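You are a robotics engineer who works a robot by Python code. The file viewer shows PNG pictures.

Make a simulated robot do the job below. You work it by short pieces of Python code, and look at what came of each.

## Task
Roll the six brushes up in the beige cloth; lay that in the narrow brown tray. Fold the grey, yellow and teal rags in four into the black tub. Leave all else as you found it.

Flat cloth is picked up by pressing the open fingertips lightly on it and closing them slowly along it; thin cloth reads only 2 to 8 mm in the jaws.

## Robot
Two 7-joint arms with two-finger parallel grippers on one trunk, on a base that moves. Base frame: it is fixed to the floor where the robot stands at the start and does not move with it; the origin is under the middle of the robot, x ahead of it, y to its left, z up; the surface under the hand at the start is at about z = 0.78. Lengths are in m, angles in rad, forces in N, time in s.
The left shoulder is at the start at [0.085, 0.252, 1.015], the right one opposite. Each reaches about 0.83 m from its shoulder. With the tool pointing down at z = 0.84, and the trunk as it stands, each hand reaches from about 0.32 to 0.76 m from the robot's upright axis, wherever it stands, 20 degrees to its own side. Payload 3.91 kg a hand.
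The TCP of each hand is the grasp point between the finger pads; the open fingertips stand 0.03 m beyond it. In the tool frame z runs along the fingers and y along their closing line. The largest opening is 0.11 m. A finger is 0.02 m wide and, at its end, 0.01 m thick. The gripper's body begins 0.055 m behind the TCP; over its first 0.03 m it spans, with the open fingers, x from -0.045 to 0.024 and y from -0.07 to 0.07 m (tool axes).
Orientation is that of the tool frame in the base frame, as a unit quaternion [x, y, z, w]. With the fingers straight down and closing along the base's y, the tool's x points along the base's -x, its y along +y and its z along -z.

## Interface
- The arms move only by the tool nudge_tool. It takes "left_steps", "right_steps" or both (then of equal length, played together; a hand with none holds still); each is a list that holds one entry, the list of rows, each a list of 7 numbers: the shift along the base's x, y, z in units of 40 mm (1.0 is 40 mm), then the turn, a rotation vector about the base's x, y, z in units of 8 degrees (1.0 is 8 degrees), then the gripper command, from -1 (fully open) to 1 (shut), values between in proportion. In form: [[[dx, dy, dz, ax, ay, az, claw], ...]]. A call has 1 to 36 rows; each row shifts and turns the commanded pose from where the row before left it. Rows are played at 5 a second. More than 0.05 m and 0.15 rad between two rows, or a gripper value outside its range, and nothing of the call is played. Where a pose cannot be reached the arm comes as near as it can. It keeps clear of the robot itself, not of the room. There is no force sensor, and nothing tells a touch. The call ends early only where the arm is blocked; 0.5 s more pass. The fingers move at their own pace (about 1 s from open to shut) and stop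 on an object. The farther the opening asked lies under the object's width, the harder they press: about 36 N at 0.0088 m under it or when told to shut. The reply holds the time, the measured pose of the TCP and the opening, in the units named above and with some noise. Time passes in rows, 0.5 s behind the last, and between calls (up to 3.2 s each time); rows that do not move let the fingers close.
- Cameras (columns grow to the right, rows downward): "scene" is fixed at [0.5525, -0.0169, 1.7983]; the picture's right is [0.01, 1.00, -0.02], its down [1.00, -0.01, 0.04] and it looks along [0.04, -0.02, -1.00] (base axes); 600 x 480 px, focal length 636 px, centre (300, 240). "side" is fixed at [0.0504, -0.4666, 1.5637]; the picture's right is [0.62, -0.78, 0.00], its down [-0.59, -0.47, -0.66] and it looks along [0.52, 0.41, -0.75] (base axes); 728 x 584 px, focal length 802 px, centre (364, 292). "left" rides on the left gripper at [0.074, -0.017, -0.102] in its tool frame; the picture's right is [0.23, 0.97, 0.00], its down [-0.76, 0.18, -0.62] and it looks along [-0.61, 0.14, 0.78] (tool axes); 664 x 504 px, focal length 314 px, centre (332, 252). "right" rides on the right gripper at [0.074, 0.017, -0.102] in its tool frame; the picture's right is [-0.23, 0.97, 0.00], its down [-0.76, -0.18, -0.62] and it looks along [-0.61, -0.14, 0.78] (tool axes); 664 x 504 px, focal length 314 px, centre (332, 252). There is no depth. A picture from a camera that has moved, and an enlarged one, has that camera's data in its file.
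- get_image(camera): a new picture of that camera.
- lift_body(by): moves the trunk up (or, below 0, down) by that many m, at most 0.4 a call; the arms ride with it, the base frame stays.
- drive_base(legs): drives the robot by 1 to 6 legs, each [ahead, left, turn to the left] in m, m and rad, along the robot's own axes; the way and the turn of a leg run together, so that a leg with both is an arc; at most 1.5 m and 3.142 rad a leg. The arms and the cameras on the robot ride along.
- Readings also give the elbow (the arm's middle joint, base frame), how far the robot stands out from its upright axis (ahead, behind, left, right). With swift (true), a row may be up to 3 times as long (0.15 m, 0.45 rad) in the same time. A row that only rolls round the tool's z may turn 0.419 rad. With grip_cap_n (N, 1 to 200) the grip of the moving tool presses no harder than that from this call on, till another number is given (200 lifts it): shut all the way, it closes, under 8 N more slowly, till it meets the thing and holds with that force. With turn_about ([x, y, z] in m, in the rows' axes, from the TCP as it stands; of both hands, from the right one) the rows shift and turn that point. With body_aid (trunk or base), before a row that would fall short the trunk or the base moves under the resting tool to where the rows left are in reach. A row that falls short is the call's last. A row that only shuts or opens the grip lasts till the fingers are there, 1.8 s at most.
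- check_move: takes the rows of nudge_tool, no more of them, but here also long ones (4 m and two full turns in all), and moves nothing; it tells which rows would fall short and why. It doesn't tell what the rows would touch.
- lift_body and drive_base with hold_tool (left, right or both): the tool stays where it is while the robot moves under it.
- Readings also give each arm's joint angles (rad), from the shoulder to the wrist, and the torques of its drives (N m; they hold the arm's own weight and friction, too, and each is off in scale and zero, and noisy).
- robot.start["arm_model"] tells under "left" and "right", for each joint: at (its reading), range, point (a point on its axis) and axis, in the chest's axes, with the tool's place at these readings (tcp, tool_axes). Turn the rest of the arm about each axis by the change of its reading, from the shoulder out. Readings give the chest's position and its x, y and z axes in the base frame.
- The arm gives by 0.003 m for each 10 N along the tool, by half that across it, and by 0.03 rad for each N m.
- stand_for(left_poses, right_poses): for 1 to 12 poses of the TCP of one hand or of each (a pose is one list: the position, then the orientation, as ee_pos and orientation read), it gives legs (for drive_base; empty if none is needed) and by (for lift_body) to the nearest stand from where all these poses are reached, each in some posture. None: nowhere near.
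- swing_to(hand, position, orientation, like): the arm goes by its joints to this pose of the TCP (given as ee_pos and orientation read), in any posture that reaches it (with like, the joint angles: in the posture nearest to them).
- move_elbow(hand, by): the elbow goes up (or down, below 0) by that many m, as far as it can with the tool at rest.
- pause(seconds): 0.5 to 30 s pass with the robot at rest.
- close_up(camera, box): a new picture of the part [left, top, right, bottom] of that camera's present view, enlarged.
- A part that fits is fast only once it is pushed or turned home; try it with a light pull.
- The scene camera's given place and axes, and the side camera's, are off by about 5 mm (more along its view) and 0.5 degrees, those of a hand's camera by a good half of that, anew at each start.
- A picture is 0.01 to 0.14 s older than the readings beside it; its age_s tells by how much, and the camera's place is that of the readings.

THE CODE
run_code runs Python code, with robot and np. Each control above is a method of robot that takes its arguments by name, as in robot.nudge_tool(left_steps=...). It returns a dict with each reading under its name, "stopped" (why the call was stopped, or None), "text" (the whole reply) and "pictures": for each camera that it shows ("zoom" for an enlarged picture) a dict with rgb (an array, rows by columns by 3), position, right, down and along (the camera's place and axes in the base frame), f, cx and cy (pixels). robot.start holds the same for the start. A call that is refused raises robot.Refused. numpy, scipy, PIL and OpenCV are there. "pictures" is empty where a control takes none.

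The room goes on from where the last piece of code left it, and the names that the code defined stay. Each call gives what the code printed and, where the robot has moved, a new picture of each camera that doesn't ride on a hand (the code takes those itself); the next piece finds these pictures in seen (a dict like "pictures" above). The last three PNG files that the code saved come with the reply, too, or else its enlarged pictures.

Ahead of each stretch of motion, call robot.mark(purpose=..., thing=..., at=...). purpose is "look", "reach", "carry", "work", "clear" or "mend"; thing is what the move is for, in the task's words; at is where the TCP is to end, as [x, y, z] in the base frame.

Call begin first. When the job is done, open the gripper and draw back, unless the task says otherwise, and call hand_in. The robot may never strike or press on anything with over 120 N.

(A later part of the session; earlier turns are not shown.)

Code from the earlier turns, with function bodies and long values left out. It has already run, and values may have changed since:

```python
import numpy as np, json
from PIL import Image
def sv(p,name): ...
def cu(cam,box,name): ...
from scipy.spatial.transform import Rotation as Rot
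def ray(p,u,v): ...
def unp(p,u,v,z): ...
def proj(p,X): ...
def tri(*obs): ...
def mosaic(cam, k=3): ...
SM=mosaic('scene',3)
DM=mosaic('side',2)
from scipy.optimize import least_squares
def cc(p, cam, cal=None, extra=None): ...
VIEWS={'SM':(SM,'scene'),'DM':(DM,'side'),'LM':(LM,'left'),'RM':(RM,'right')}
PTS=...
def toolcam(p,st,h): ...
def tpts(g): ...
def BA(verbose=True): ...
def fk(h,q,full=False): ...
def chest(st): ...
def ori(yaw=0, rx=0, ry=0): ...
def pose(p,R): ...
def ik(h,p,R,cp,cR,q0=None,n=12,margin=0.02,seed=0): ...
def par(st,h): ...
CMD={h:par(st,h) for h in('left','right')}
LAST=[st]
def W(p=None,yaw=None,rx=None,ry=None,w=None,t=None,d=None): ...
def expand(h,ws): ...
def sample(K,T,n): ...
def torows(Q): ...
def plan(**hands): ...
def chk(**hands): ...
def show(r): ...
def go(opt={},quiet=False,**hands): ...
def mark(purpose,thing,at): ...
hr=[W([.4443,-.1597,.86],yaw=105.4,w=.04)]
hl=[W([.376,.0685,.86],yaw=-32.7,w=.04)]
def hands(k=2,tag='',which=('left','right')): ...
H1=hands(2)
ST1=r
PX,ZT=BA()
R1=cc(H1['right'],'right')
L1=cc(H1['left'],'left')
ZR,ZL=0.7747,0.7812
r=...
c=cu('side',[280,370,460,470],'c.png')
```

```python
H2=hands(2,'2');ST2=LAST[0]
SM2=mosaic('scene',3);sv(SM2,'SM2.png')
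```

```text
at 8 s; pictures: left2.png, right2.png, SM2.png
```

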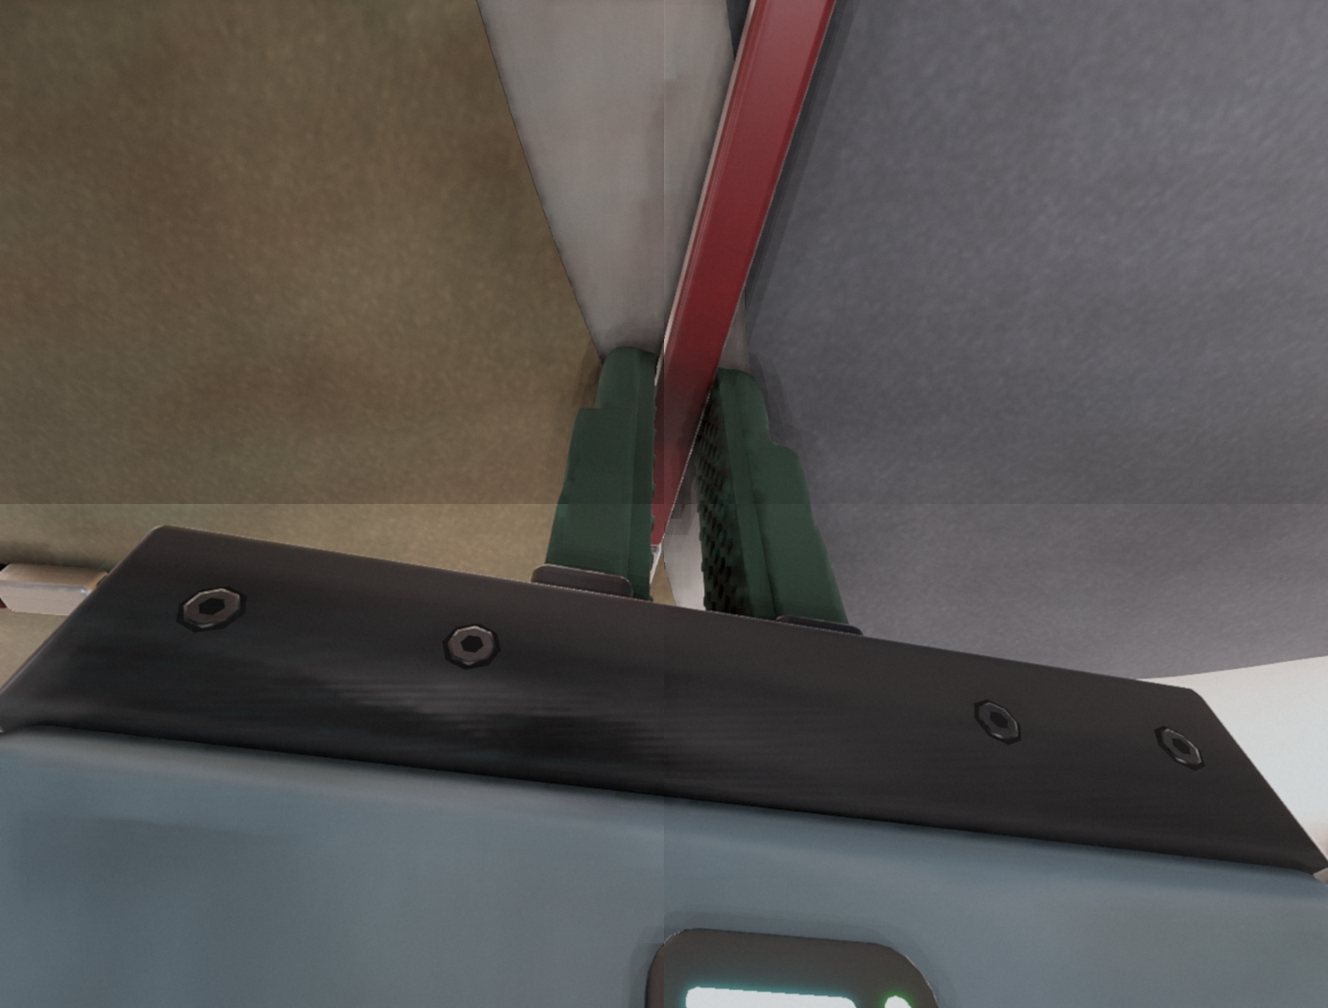

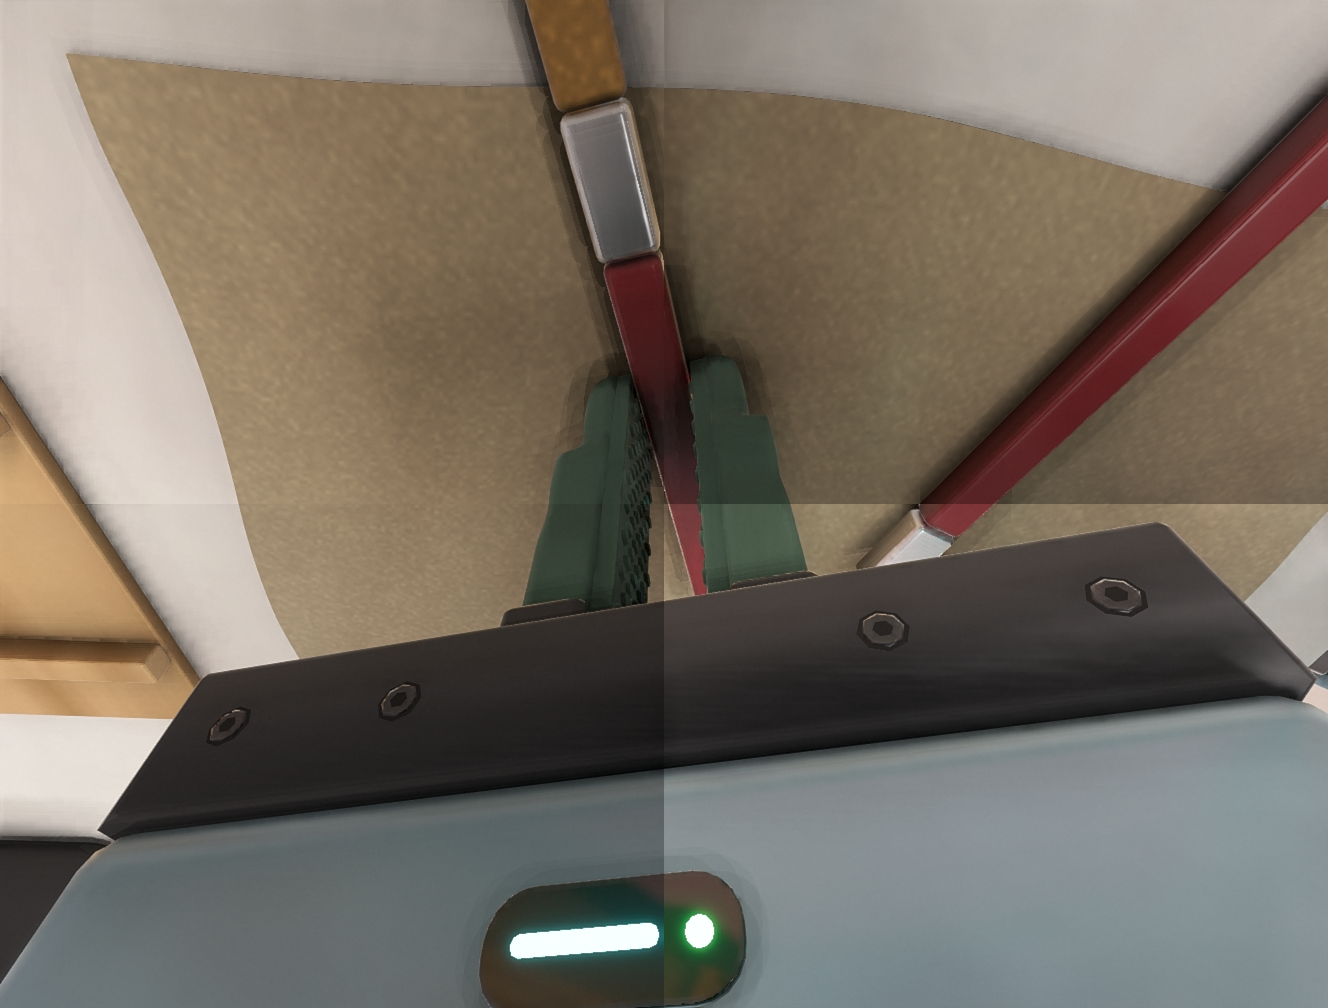

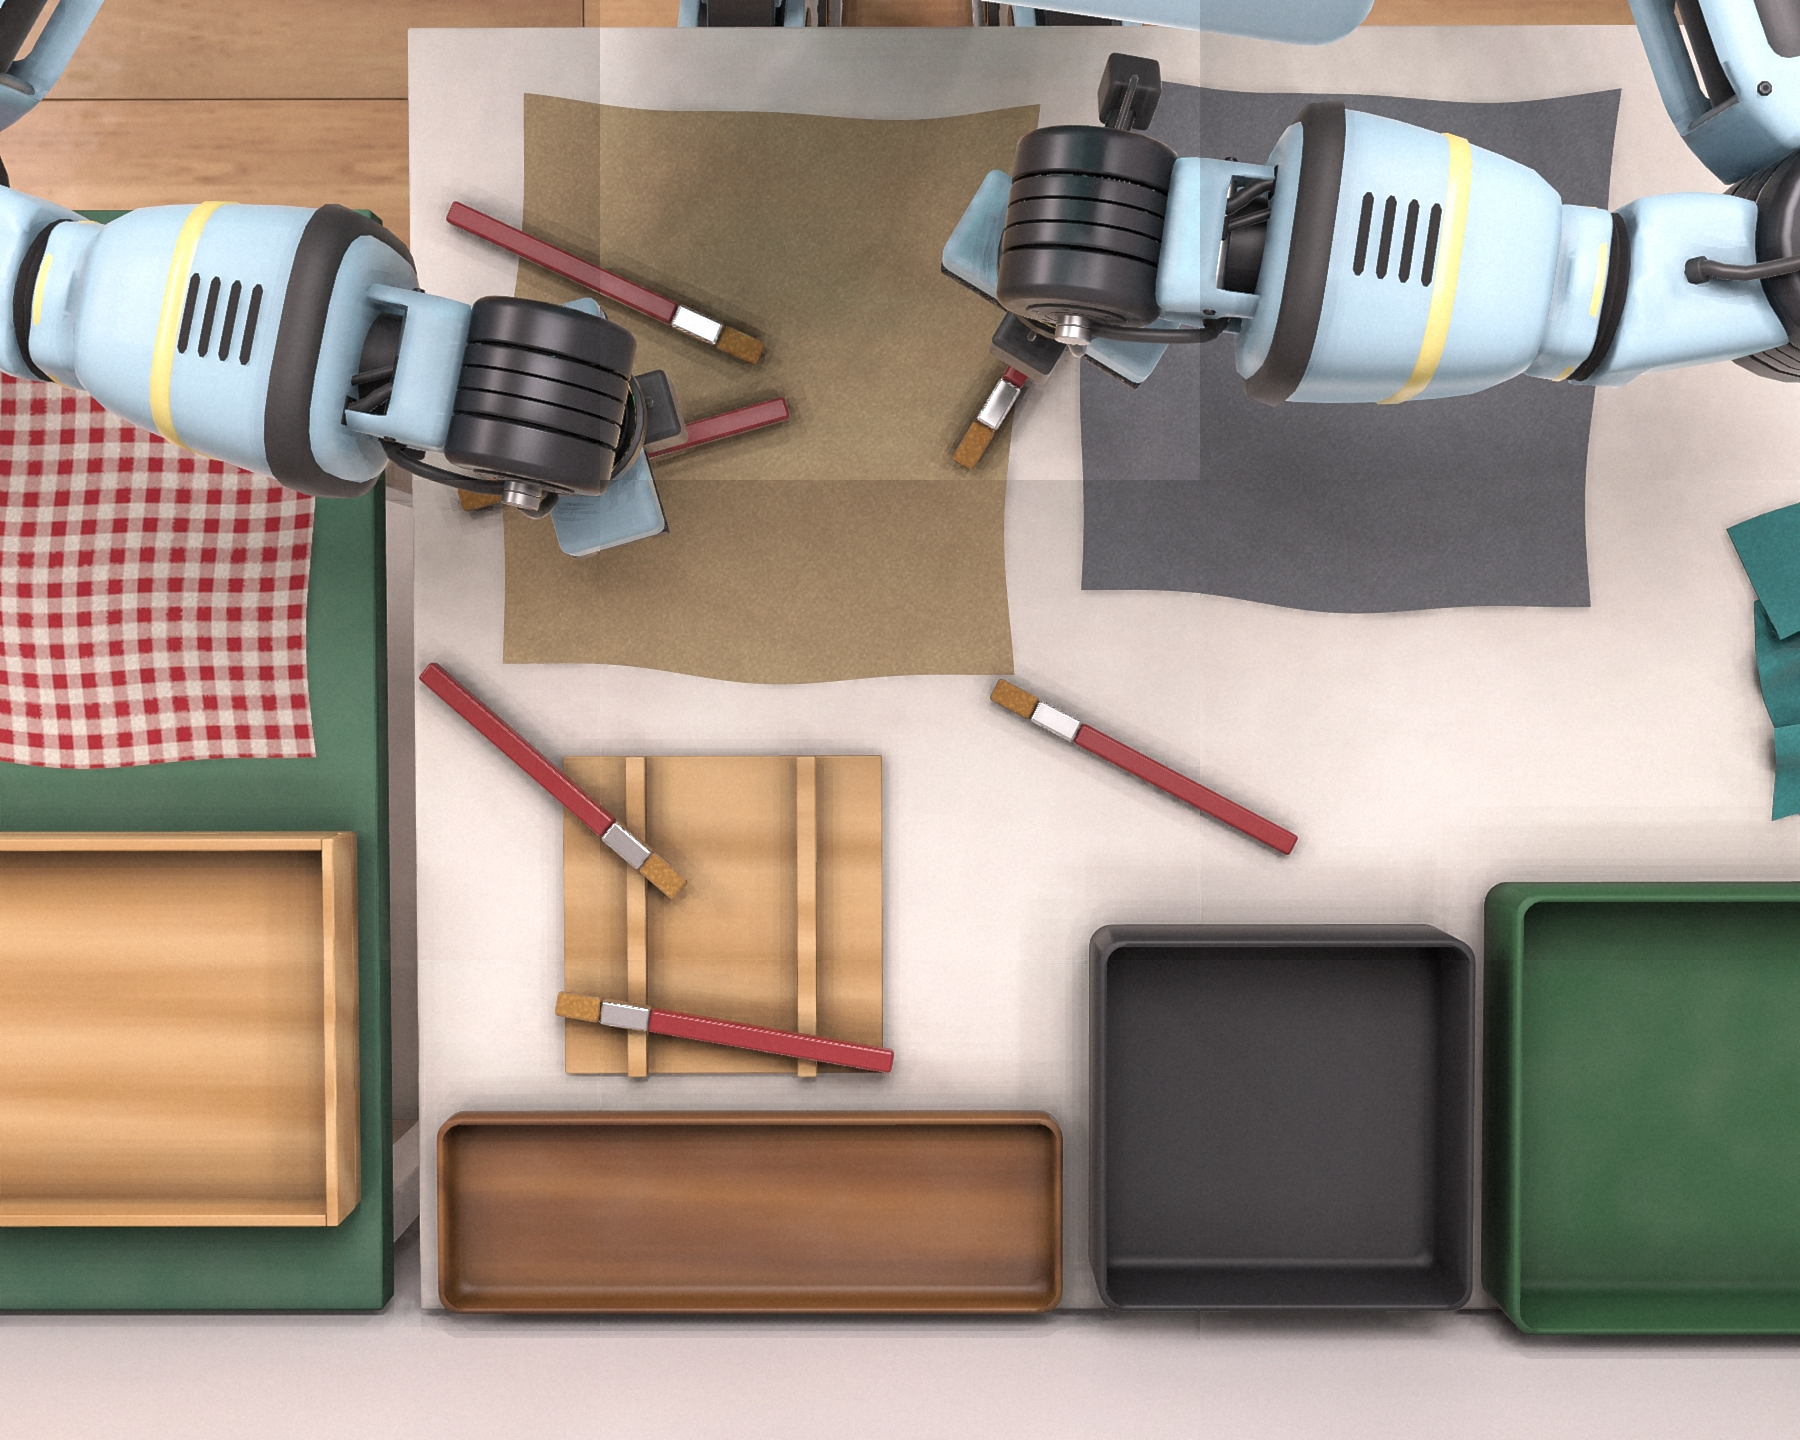

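```python
L2=cc(H2['left'],'left');R2=cc(H2['right'],'right');S2=cc(SM2,'scene');S=cc(SM,'scene');D=cc(DM,'side')
print('L junction',tri((L1,650,453),(L2,652,546)))
print('R junction',tri((R1,626,191),(R2,633,260)),'rail',tri((R1,232,545),(R2,154,655)))
for z in(.783,.785,.787,.789,.791,.793):
    def wid(P,a,b,c):
        A,B,C=unp(P,*a,z),unp(P,*b,z),unp(P,*c,z);d=(B-A)/np.linalg.norm(B-A);return np.linalg.norm(np.cross(C-A,d))*1e3
    print(z,'Lw1',wid(L1,(722,0),(634,450),(781,0)).round(2),'Lw2',wid(L2,(753,0),(668,336),(836,0)).round(2),'Rw1',wid(R1,(605,198),(700,548),(647,189)).round(2),'Rw2',wid(R2,(605,268),(633,376),(662,256)).round(2),
      'ferr',np.linalg.norm(unp(R1,596,71,z)-unp(R1,625,189,z)).round(4),np.linalg.norm(unp(R2,594,105,z)-unp(R2,632,258,z)).round(4))
print('corner by R2',[unp(R2,66,53,z) for z in(.775,.778,.781)],'scene',unp(S2,503,662,.7796))
for n,u in dict(bNR=(524,93),bNL=(1040,104),bFR=(503,662),bFL=(1014,674),Aend=(450,210),Atip=(762,352)).items(): print(n,unp(S2,*u,.7796 if n[0]=='b' else .788))
cS=cc(c,'side');Rt=Rot.from_quat(ST2['right_orientation']);t=np.array(ST2['right_ee_pos'])+[-.001,0,0]
for dz in(0,.002,.004): print(dz,[proj(cS,t+[0,0,dz]+Rt.apply([x,.0162,.03])).round() for x in(-.01,.01)])
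```

```text
L junction (array([0.4075, 0.0507, 0.7996]), [0.0016, 0.0016])
R junction (array([ 0.4556, -0.2007,  0.8022]), [0.0005, 0.0005]) rail (array([ 0.6079, -0.0659,  0.7833]), [0.0004, 0.0004])
0.783 Lw1 12.61 Lw2 13.1 Rw1 11.31 Rw2 11.68 ferr 0.0261 0.0265
0.785 Lw1 12.46 Lw2 12.9 Rw1 11.19 Rw2 11.5 ferr 0.0258 0.026
0.787 Lw1 12.32 Lw2 12.7 Rw1 11.06 Rw2 11.32 ferr 0.0256 0.0256
0.789 Lw1 12.18 Lw2 12.5 Rw1 10.94 Rw2 11.14 ferr 0.0253 0.0252
0.791 Lw1 12.03 Lw2 12.3 Rw1 10.81 Rw2 10.96 ferr 0.025 0.0248
0.793 Lw1 11.89 Lw2 12.1 Rw1 10.68 Rw2 10.77 ferr 0.0247 0.0244
corner by R2 [array([ 0.5564, -0.224 ,  0.775 ]), array([ 0.5541, -0.2242,  0.778 ]), array([ 0.5518, -0.2244,  0.781 ])] scene [ 0.5548 -0.2246  0.7796]
bNR [ 0.2544 -0.2075  0.7796]
bNL [0.2638 0.0651 0.7796]
bFR [ 0.5548 -0.2246  0.7796]
bFL [0.5647 0.048  0.7796]
Aend [ 0.3172 -0.2459  0.788 ]
Atip [ 0.3935 -0.0832  0.788 ]
0 [array([302., 310.]), array([367., 334.])]
0.002 [array([301., 306.]), array([367., 330.])]
0.004 [array([301., 303.]), array([367., 326.])]
at 8 s; pictures: none, as the robot has not moved
```

```python
print('D',tri((S,427,671),(D,992,789)),tri((S,607,828),(D,937,613)),'E',tri((S,891,1061),(D,860,410)),tri((S,651,1020),(D,996,505)),'F',tri((S,1291,845),(D,534,379)),tri((S,1078,733),(D,593,493)))
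ZR,ZL=0.7755,0.783
XF,XN,YC=.465,.4395,-.084
mark('carry','brush',[XF,YC,.809])
r1=[W([.449,-.152,.83],yaw=103,t=.5),W([XF+.001,YC-.004,.828],yaw=88.3,t=1.0),W([XF+.001,YC,.8088],t=.7),W(t=.2),W(w=.02,t=.4),W(t=.2)]
l1=[W([.378,.075,.85],yaw=-36,t=.5),W([.41,.105,.87],yaw=-62,t=1.0),W([.43,.11,.87],yaw=-82,t=.7),W([.433,.11,.87],yaw=-86,t=.2),W([.435,.11,.87],yaw=-90,t=.4),W(t=.2)]
chk(right=r1,left=l1)
r=go(right=r1,left=l1)
_=hands(1)
```

```text
D (array([ 0.5586, -0.2631,  0.7861]), [0.0007, 0.0007]) (array([ 0.6425, -0.1677,  0.7974]), [0.0003, 0.0003]) E (array([ 0.7682, -0.02  ,  0.7954]), [0.0003, 0.0003]) (array([ 0.7446, -0.1466,  0.7987]), [0.0004, 0.0004]) F (array([0.6578, 0.1941, 0.7842]), [0.0002, 0.0002]) (array([0.5963, 0.0815, 0.7853]), [0.0002, 0.0002])
15 rows: every row is in reach
left [0.4342 0.1103 0.8701] ang [-90.3  -0.2   0.2] w 0.0124 err mm [-0.8  0.3  0.1] deg [-0.2  0.2 -0.3] tq [16.93, -2.14, 10.2, -1.35, -0.1, 0.13, 0.0]
right [ 0.4658 -0.084   0.8082] ang [88.2 -0.3  0. ] w 0.0203 err mm [-0.2  0.  -0.6] deg [-0.3  0.  -0.1] tq [18.31, -1.16, 9.3, 1.14, -0.13, -0.06, -0.16]
t 10.7 stopped None chest [0.0686, 0.0002, 1.0261]
at 11 s; pictures: scene, side, left.png, right.png
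```

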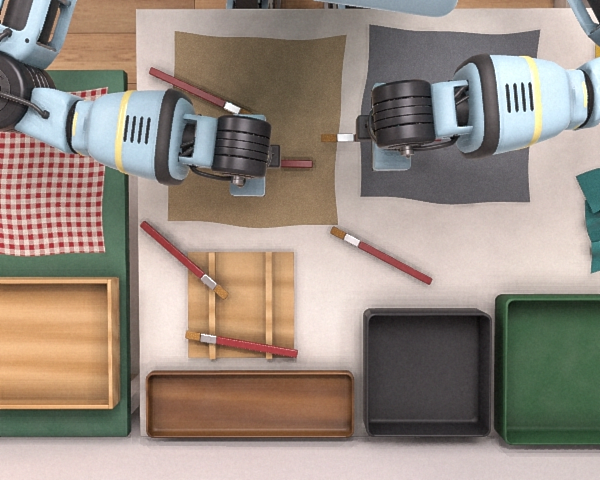

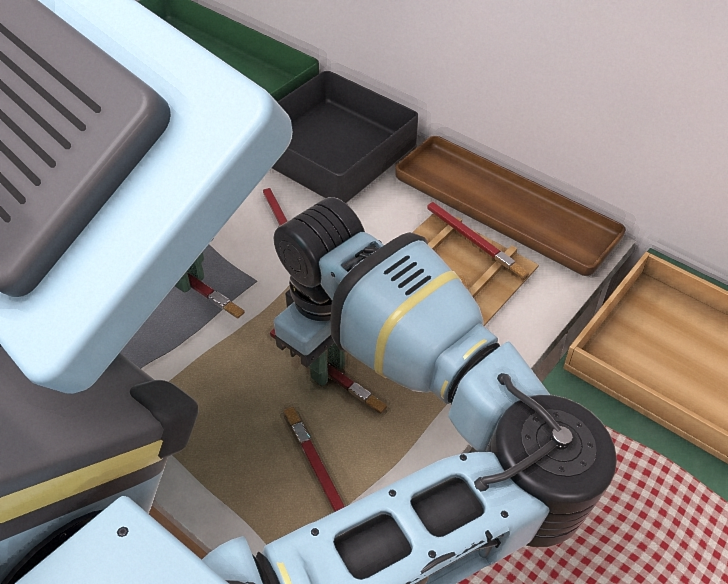

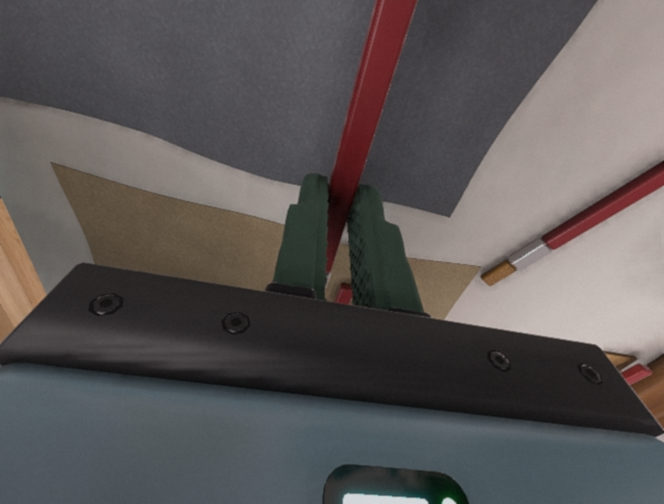

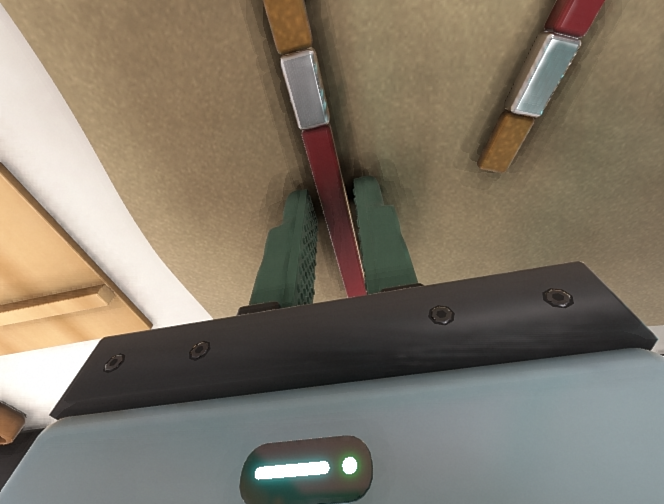

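```python
z=cu('scene',[265,115,365,195],'z.png');Z=cc(z,'scene')
def red(p):
    a=p['rgb'].astype(float);return (a[...,0]>1.55*a[...,1])&(a[...,0]>1.3*a[...,2])&(a[...,0]>70)&(a[...,2]>0.85*a[...,1])
import cv2
def redlines(P,z,minn=150):
    m=red(P).astype(np.uint8);n,lab,stt,_=cv2.connectedComponentsWithStats(m);out=[]
    for i in range(1,n):
        if stt[i,4]<minn:continue
        v,u=np.nonzero(lab==i);k=max(1,len(u)//1500)
        X=np.array([unp(P,a+.5,b+.5,z) for a,b in zip(u[::k],v[::k])])[:,:2];c=X.mean(0);w,V=np.linalg.eigh(np.cov((X-c).T));d=V[:,1]*np.sign(V[1,1]);s=(X-c)@d
        print('line',c+d*s.min(),c+d*s.max(),'ang',np.degrees(np.arctan2(d[1],d[0])).round(1),'wid',(np.sqrt(12*w[0])*1e3).round(1));out.append((c,d))
    return out
_=redlines(Z,.788)
```

```text
line [0.4219 0.0759] [0.4338 0.0764] ang 2.4 wid 2.2
line [ 0.4668 -0.042 ] [0.4679 0.0084] ang 88.8 wid 13.9
at 11 s; pictures: z.png
```

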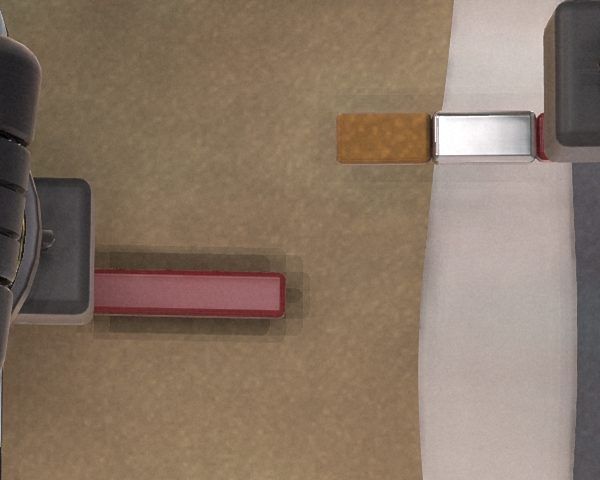

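```python
ct=unp(Z,337,138,.8415);print(ct,CMD['left'])
offL=np.array([ct[0]-CMD['left'][0]+.0005,ct[1]+.09-CMD['left'][1]]);print(offL)
assert np.abs(offL).max()<.005
XF,XN,YC=.4658,.440,-.082
mark('carry','brush',[XN,YC,.817])
r1=[W([XF+.001,-.086,.84],t=.5),W([.56,-.175,.875],yaw=65,w=.032,t=1.0),W([.6165,-.197,.855],yaw=48.7,rx=3.8,ry=-3.3,t=.9),W(t=.6),W(t=.2),W(t=.4),W(t=.2)]
l1=[W([.435,.10,.868],t=.5),W([XN-offL[0]+.001,-.02,.85],yaw=-91.3,t=1.0),W([XN-offL[0],YC-offL[1],.83],t=.9),W([None,None,.8172],t=.6),W(t=.2),W(w=.017,t=.4),W(t=.2)]
chk(right=r1,left=l1)
r=go(right=r1,left=l1)
H=hands(1)
```

```text
[0.4341 0.0207 0.8415] [  0.435   0.11    0.87  -90.      0.      0.      0.007]
[-0.0004  0.0007]
19 rows: every row is in reach
left [ 0.4402 -0.0826  0.8173] ang [-91.5   0.    0.2] w 0.0173 err mm [-0.2  0.1  0.1] deg [ 0.   0.2 -0.2] tq [18.73, -2.34, 10.25, -0.53, -0.04, 0.03, 0.03]
right [ 0.6167 -0.198   0.8545] ang [48.5  3.4 -3.1] w 0.0313 err mm [ 0.2 -1.  -0.5] deg [-0.4  0.2 -0.2] tq [21.47, -0.92, 8.93, 1.02, -0.13, 0.05, -0.27]
t 14.8 stopped None chest [0.0686, 0.0002, 1.0253]
at 15 s; pictures: scene, side, left.png, right.png
```

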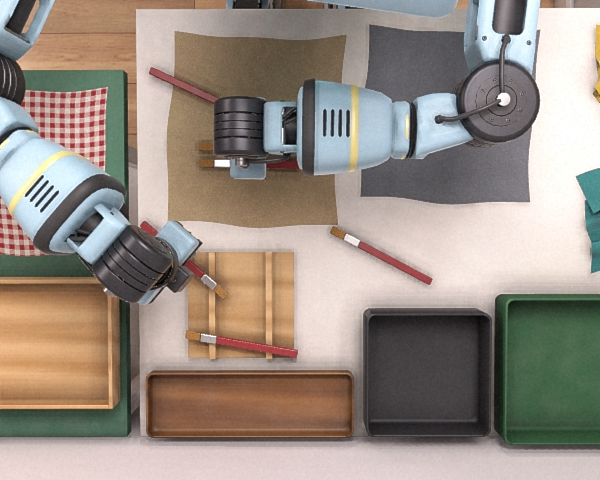

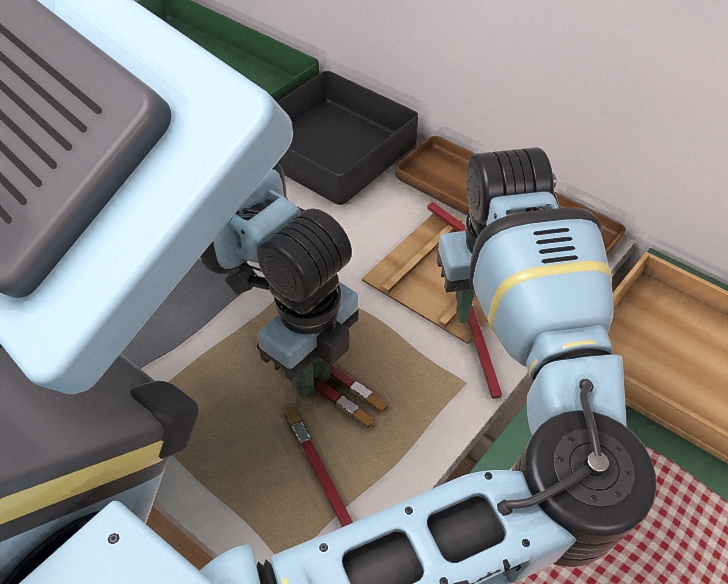

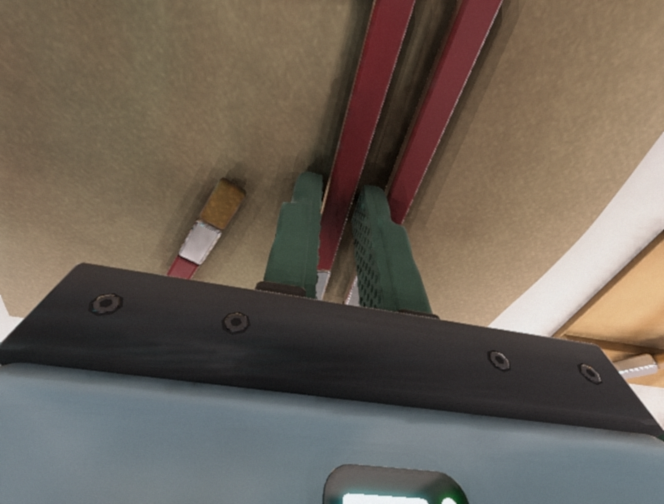

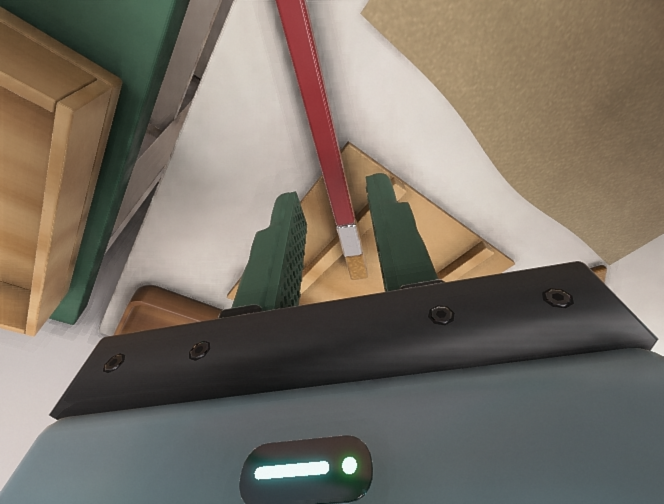

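```python
def offs(P,obs):
    def res(x): return np.concatenate([(proj(P,np.array(X)-x)-uv)*(314/P['f']) for X,uv in obs])
    s=least_squares(res,np.zeros(3),x_scale=.01);print('true minus told',s.x,'res',s.fun.round(1));return s.x
P=cc(H['right'],'right')
o=offs(P,[((.5548,-.2246,.7796),(361,13)),(PX['kNR'],(349,143)),(PX['kNL'],(516,264)),(PX['fD'],(349.5,241)),((.6425,-.1677,.7974),(345,226))])
print(unp(P,291,0,.7895-o[2]),unp(P,345,226,.7974-o[2]))
```

```text
true minus told [-0.0009  0.0004  0.0021] res [ 0.2 -0.1 -0.3  0.4 -0.4  0.9 -0.   1.   0.5 -1.9]
[ 0.5689 -0.2524  0.7874] [ 0.6448 -0.1674  0.7953]
at 15 s; pictures: none, as the robot has not moved
```

```python
mark('reach','brush',[.618,-.197,.8165])
r1=[W([.617,-.1982,.836],yaw=48.4,w=.03,t=.7),W([.618,-.1970,.8168],t=.6),W(t=.2),W(w=.007,t=.6),W(t=.2)]
l1=[W([None,-.08,.838],t=.5),W([.53,.02,.865],yaw=-105,w=.03,t=.8),W([.6157,.1164,.845],yaw=-118.4,t=1.0)]
r=go(right=r1,left=l1)
H=hands(1)
P=cc(H['left'],'left');_=redlines(P,.788);_=redlines(cc(H['right'],'right'),.792)
```

```text
left [0.6163 0.1168 0.8457] ang [-118.6    0.2    0.5] w 0.0297 err mm [0.6 0.4 0.7] deg [ 0.2  0.5 -0.2] tq [22.36, -2.44, 9.45, -0.1, -0.17, 0.12, 0.07]
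right [ 0.6177 -0.1973  0.8167] ang [48.   3.3 -3.2] w 0.0124 err mm [-0.3 -0.3 -0.1] deg [-0.5  0.1 -0.4] tq [21.61, -0.48, 8.87, 1.78, -0.03, 0.09, -0.24]
t 17.5 stopped None chest [0.0683, -0.0001, 1.0272]
line [0.593 0.075] [0.6501 0.181 ] ang 61.7 wid 11.7
line [ 0.7809 -0.0888] [ 0.7801 -0.04  ] ang 90.9 wid 17.5
line [ 0.5663 -0.2541] [ 0.615  -0.1999] ang 48.1 wid 11.0
line [ 0.6254 -0.1879] [ 0.6497 -0.1679] ang 39.4 wid 6.8
at 18 s; pictures: scene, side, left.png, right.png
```

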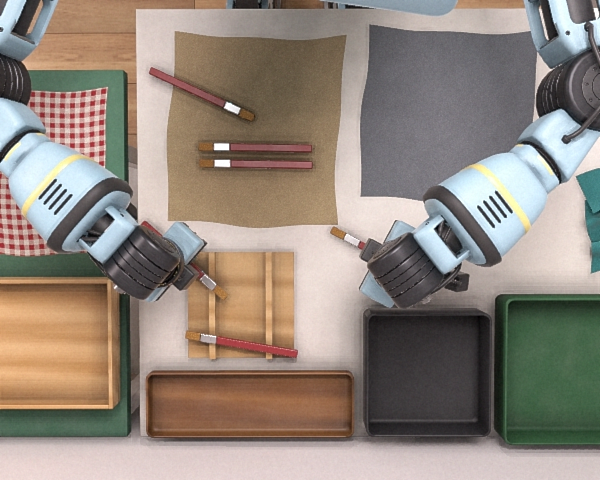

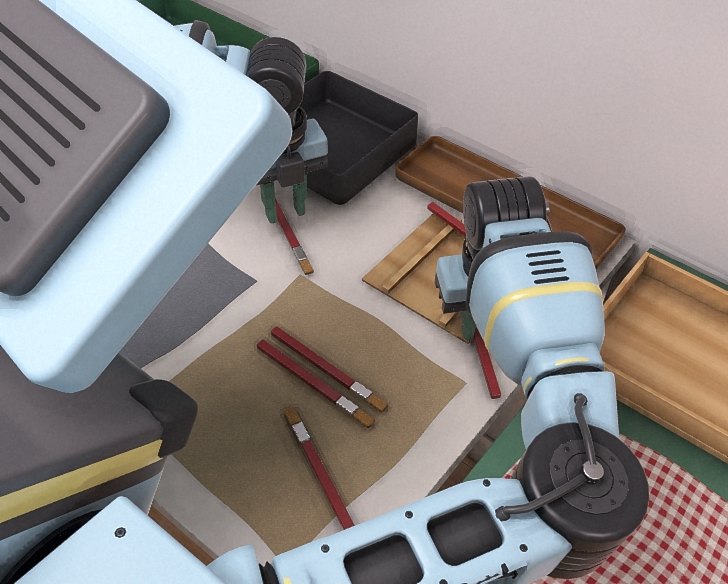

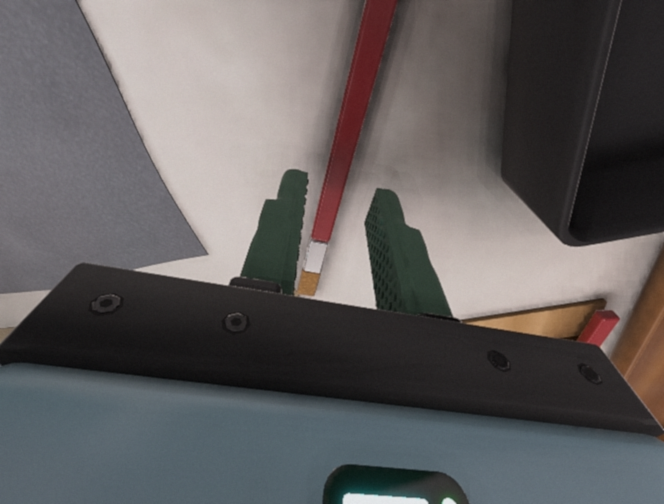

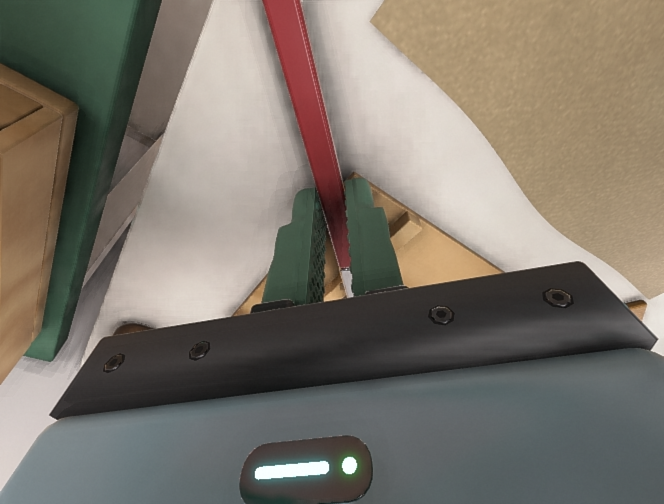

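```python
z=cu('scene',[140,55,340,215],'z.png');Z=cc(z,'scene');_=redlines(Z,.788)
z2_=cu('scene',[330,150,430,260],'z2.png');Z2=cc(z2_,'scene')
g=unp(cc(seen['scene'],'scene'),360.5,196.3,.7796)
P=cc(H['left'],'left')
oL=offs(P,[(g,(208,254)),(PX['fF'],(315,257)),((.5963,.0815,.7853),(319.5,241)),((.7682,-.02,.7954),(611,316))])
```

```text
line [ 0.3175 -0.2459] [ 0.3728 -0.1299] ang 64.5 wid 11.9
line [ 0.4396 -0.1217] [0.444  0.0081] ang 88.1 wid 14.0
line [ 0.4657 -0.1211] [0.47   0.0083] ang 88.1 wid 14.5
true minus told [ 0.0007  0.0017 -0.0089] res [-1.8  1.7  0.4  1.1  1.7 -0.9 -0.4 -2. ]
at 18 s; pictures: z.png, z2.png
```

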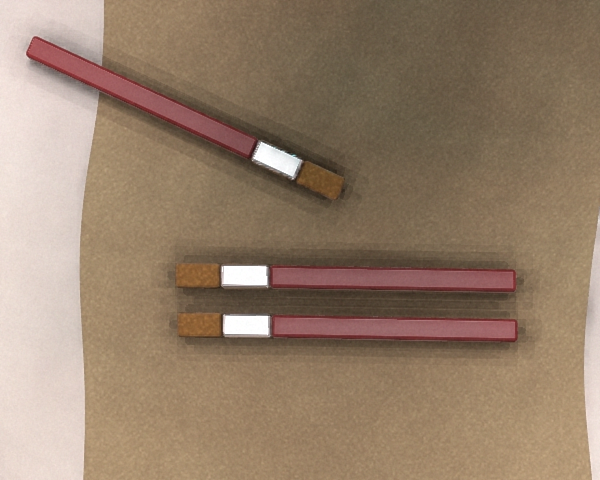

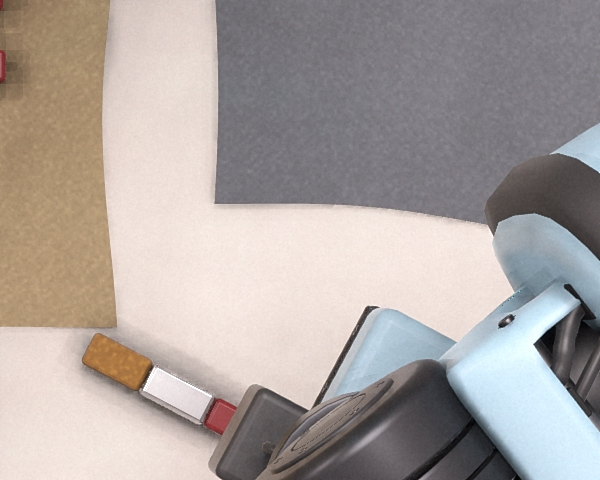

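```python
a=cu('left',[180,180,346,306],'a.png');b=cu('left',[498,240,664,366],'b.png')
print(unp(Z2,215,203,.7796),g)
```

```text
[0.5202 0.0845 0.7796] [0.5199 0.0845 0.7796]
at 18 s; pictures: a.png, b.png
```

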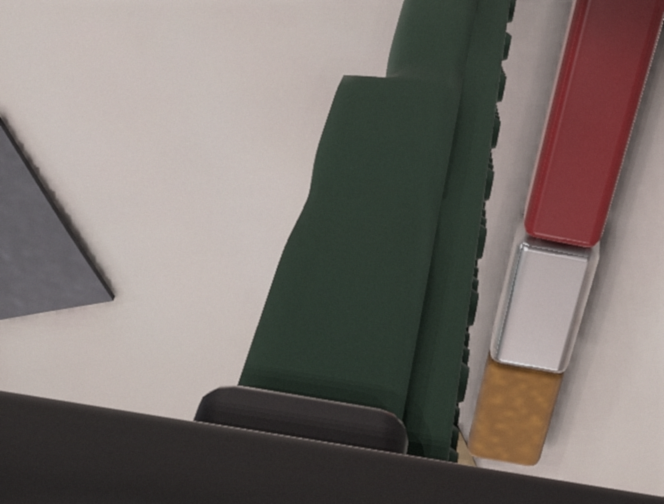

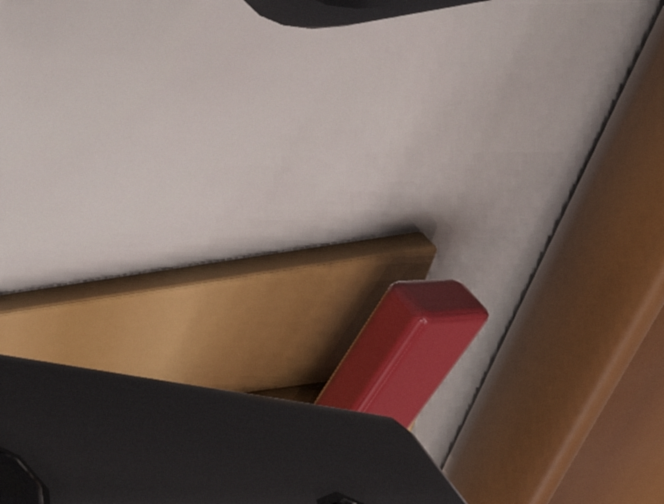

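```python
A_=cc(a,'left');B_=cc(b,'left')
def offs2(obs,rot=True):
    def res(x):
        r=[]
        for P,X,uv in obs:
            q=dict(P);q['position']=P['position']+x[:3];Rr=Rot.from_rotvec(x[3:])
            for k in('right','down','along'):q[k]=Rr.apply(P[k])
            r+=list((proj(q,X)-uv)*(314/P['f'])/.5)
        return np.r_[r,x[3:]/(.003 if rot else 1e-5),x[:3]/.006]
    s=least_squares(res,np.zeros(6),x_scale=.01);print('true minus told',s.x,'res',(s.fun[:-6]*.5).round(1));return s.x
kFL=unp(S,882,1072,.782)
oL=offs2([(A_,unp(Z2,215,203,.7806),(114,297)),(A_,unp(Z2,178,394,.7848),(544,304)),(A_,unp(Z2,210,412,.7853),(562,240)),(A_,unp(Z2,88,347,.7843),(506,461)),(B_,kFL,(437,249)),(B_,unp(S,893,1061,.7955),(456,318))])
```

```text
true minus told [ 0.0022  0.0021 -0.0077  0.0036  0.0112  0.0045] res [-1.1  0.9  0.5  0.   1.1 -0.1 -0.5  0.1  1.7  2.5 -1.8 -3.4]
at 18 s; pictures: none, as the robot has not moved
```

```python
from PIL import ImageDraw
def overlay(P,h,st,off=(0,0,0),name='o.png',img=None,col=(255,255,0)):
    im=img or Image.fromarray(P['rgb']).copy();dr=ImageDraw.Draw(im)
    Rt=Rot.from_quat(st[h+'_orientation']);t=np.array(st[h+'_ee_pos'])+off;w=st[h+'_grip_width']/2
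    for s in(-1,1):
        c=[proj(P,t+Rt.apply([x,s*y,.03])) for x,y in((.01,w),(-.01,w),(-.01,w+.01),(.01,w+.01),(.01,w))]
        dr.line([tuple(q) for q in c],fill=col,width=1)
    im.save(name);return im
c=cu('side',[245,165,325,229],'c.png');cS=cc(c,'side')
im=overlay(cS,'left',LAST[0],(0.001,0.001,0));im=overlay(cS,'left',LAST[0],(0.001,0.001,-.007),img=im,col=(255,0,255))
```

```text
at 18 s; pictures: c.png, o.png
```

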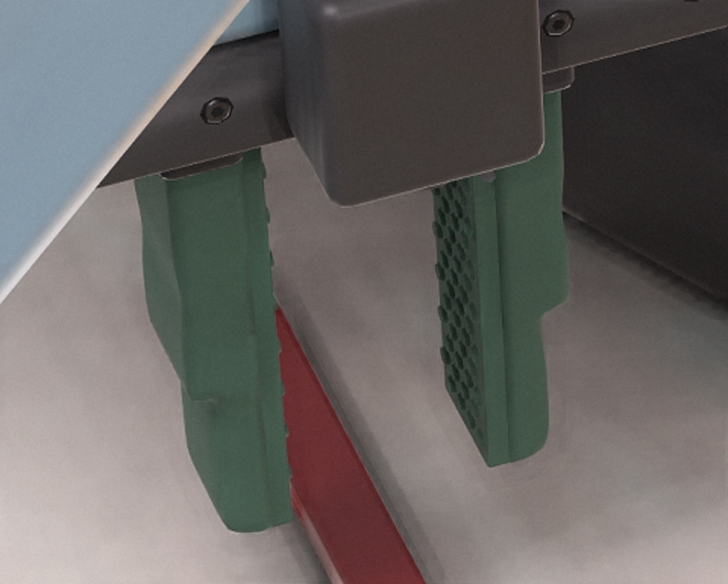

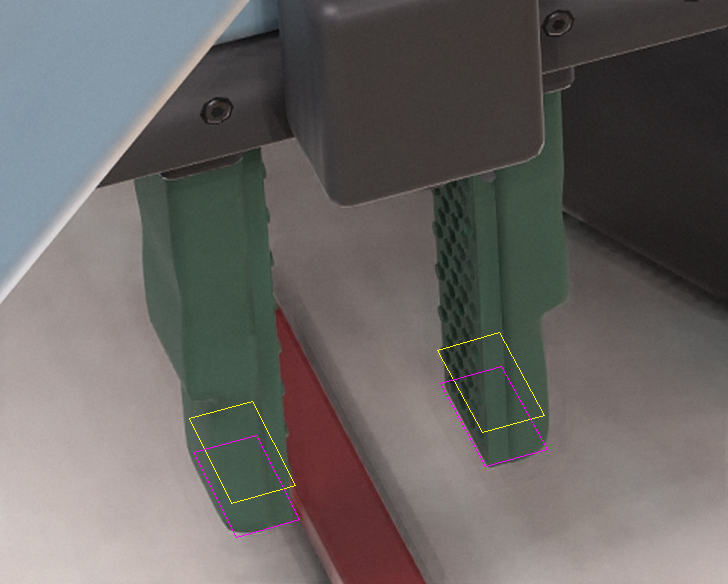

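```python
XF,XN,YC=.467,.441,-.082
mark('carry','brush',[XF,YC,.818])
r1=[W([.612,-.195,.842],t=.6),W([XF+.012,YC-.008,.846],yaw=86,rx=0,ry=0,t=1.5),W([XF+.001,YC,.832],yaw=88.3,t=.4),W([None,None,.818],t=.6),W(t=.2),W(w=.018,t=.4),W(t=.2)]
l1=[W([.6145,.1154,.835],t=.6),W([None,None,.8177],t=.7),W(t=.2),W(w=.007,t=.6),W(t=.2)]
r=go(right=r1,left=l1)
H=hands(1);c=cu('side',[270,310,420,430],'c.png')
```

```text
left [0.6148 0.1152 0.8175] ang [-118.5    0.2    0.5] w 0.0124 err mm [ 0.3 -0.2 -0.2] deg [ 0.2  0.5 -0.1] tq [22.56, -2.32, 9.75, -0.35, -0.11, 0.01, 0.03]
right [ 0.4674 -0.0823  0.8185] ang [88.2 -0.2 -0.2] w 0.0184 err mm [-0.6 -0.3  0.5] deg [-0.2 -0.2 -0.1] tq [18.88, -0.8, 9.37, 1.52, -0.09, 0.03, -0.16]
t 22.3 stopped None chest [0.0684, -0.0001, 1.0271]
at 22 s; pictures: scene, side, left.png, right.png, c.png
```

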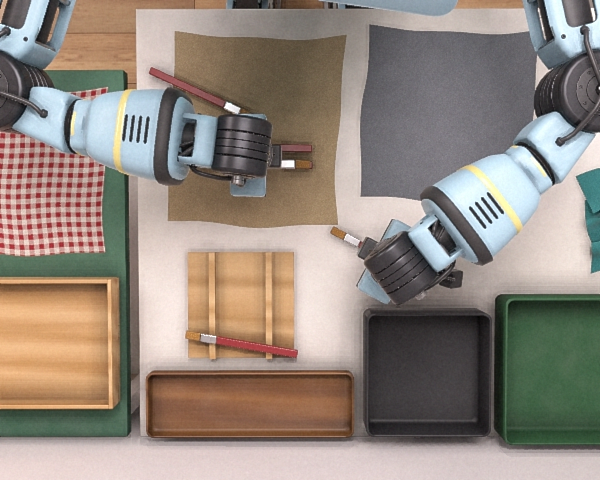

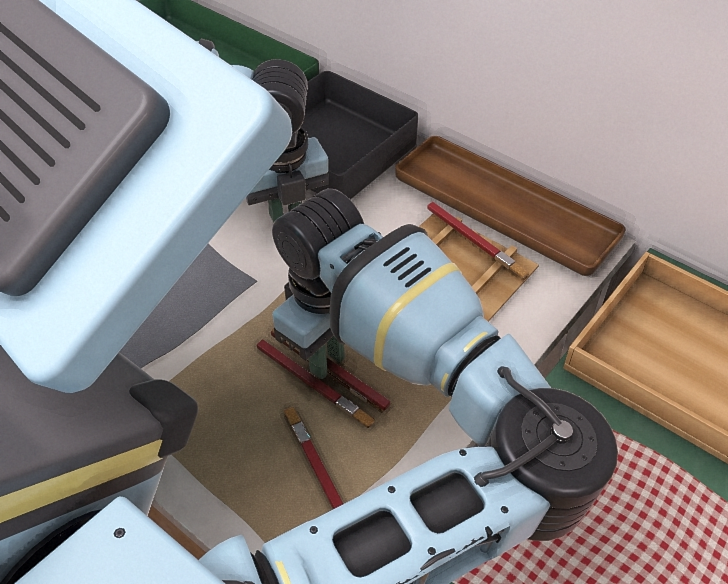

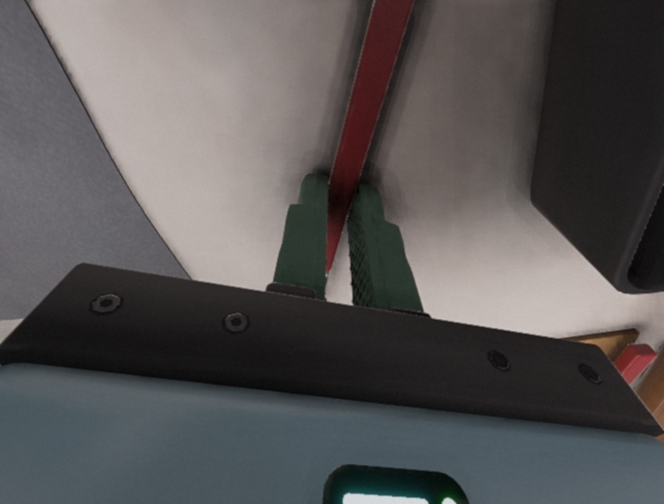

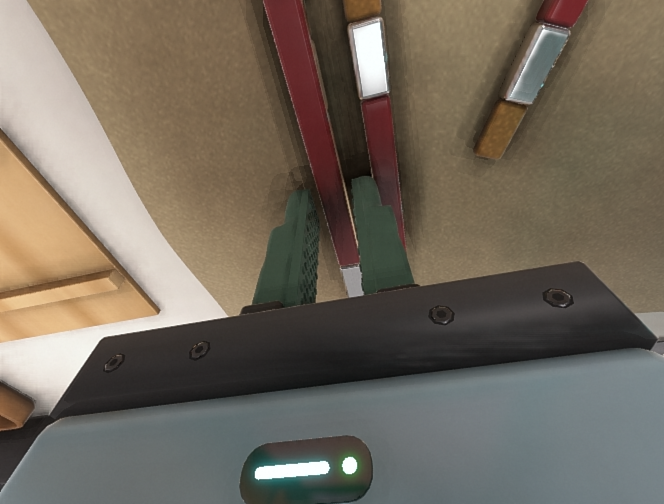

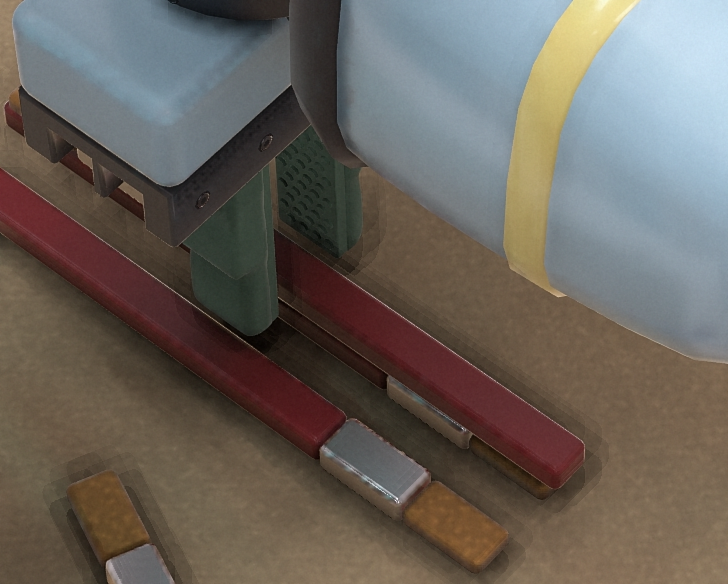

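```python
mark('reach','brush',[.357,-.165,.8095])
r1=[W([None,-.084,.842],t=.5),W([.375,-.155,.85],yaw=67,w=.028,t=.9),W([.3572,-.1647,.832],yaw=64.7,t=.5),W([None,None,.8095],t=.6),W(t=.2),W(w=.007,t=.6),W(t=.2)]
l1=[W([.612,.1154,.842],t=.6),W([.50,.11,.865],yaw=-95,t=1.6),W([.485,.105,.865],yaw=-91.6,t=.7)]
chk(right=r1,left=l1)
r=go(right=r1,left=l1)
z=cu('scene',[180,110,340,238],'z.png');Z=cc(z,'scene');_=redlines(Z,.793)
H=hands(1,which=['right'])
```

```text
18 rows: every row is in reach
left [0.4846 0.1046 0.865 ] ang [-91.9   0.2   0.5] w 0.0124 err mm [-0.4 -0.4  0. ] deg [ 0.2  0.5 -0.3] tq [19.09, -2.21, 10.27, -0.82, -0.07, 0.03, 0.02]
right [ 0.3569 -0.1655  0.8094] ang [64.6 -0.4 -0.2] w 0.0124 err mm [-0.3 -0.8 -0.1] deg [-0.4 -0.2 -0.1] tq [14.16, -0.62, 7.57, 1.59, -0.06, -0.01, -0.24]
t 26.3 stopped None chest [0.0683, -0.0001, 1.0277]
line [ 0.4397 -0.1214] [0.4439 0.0076] ang 88.1 wid 15.0
line [ 0.4644 -0.1756] [ 0.4679 -0.0458] ang 88.4 wid 13.8
at 26 s; pictures: scene, side, z.png, right.png
```

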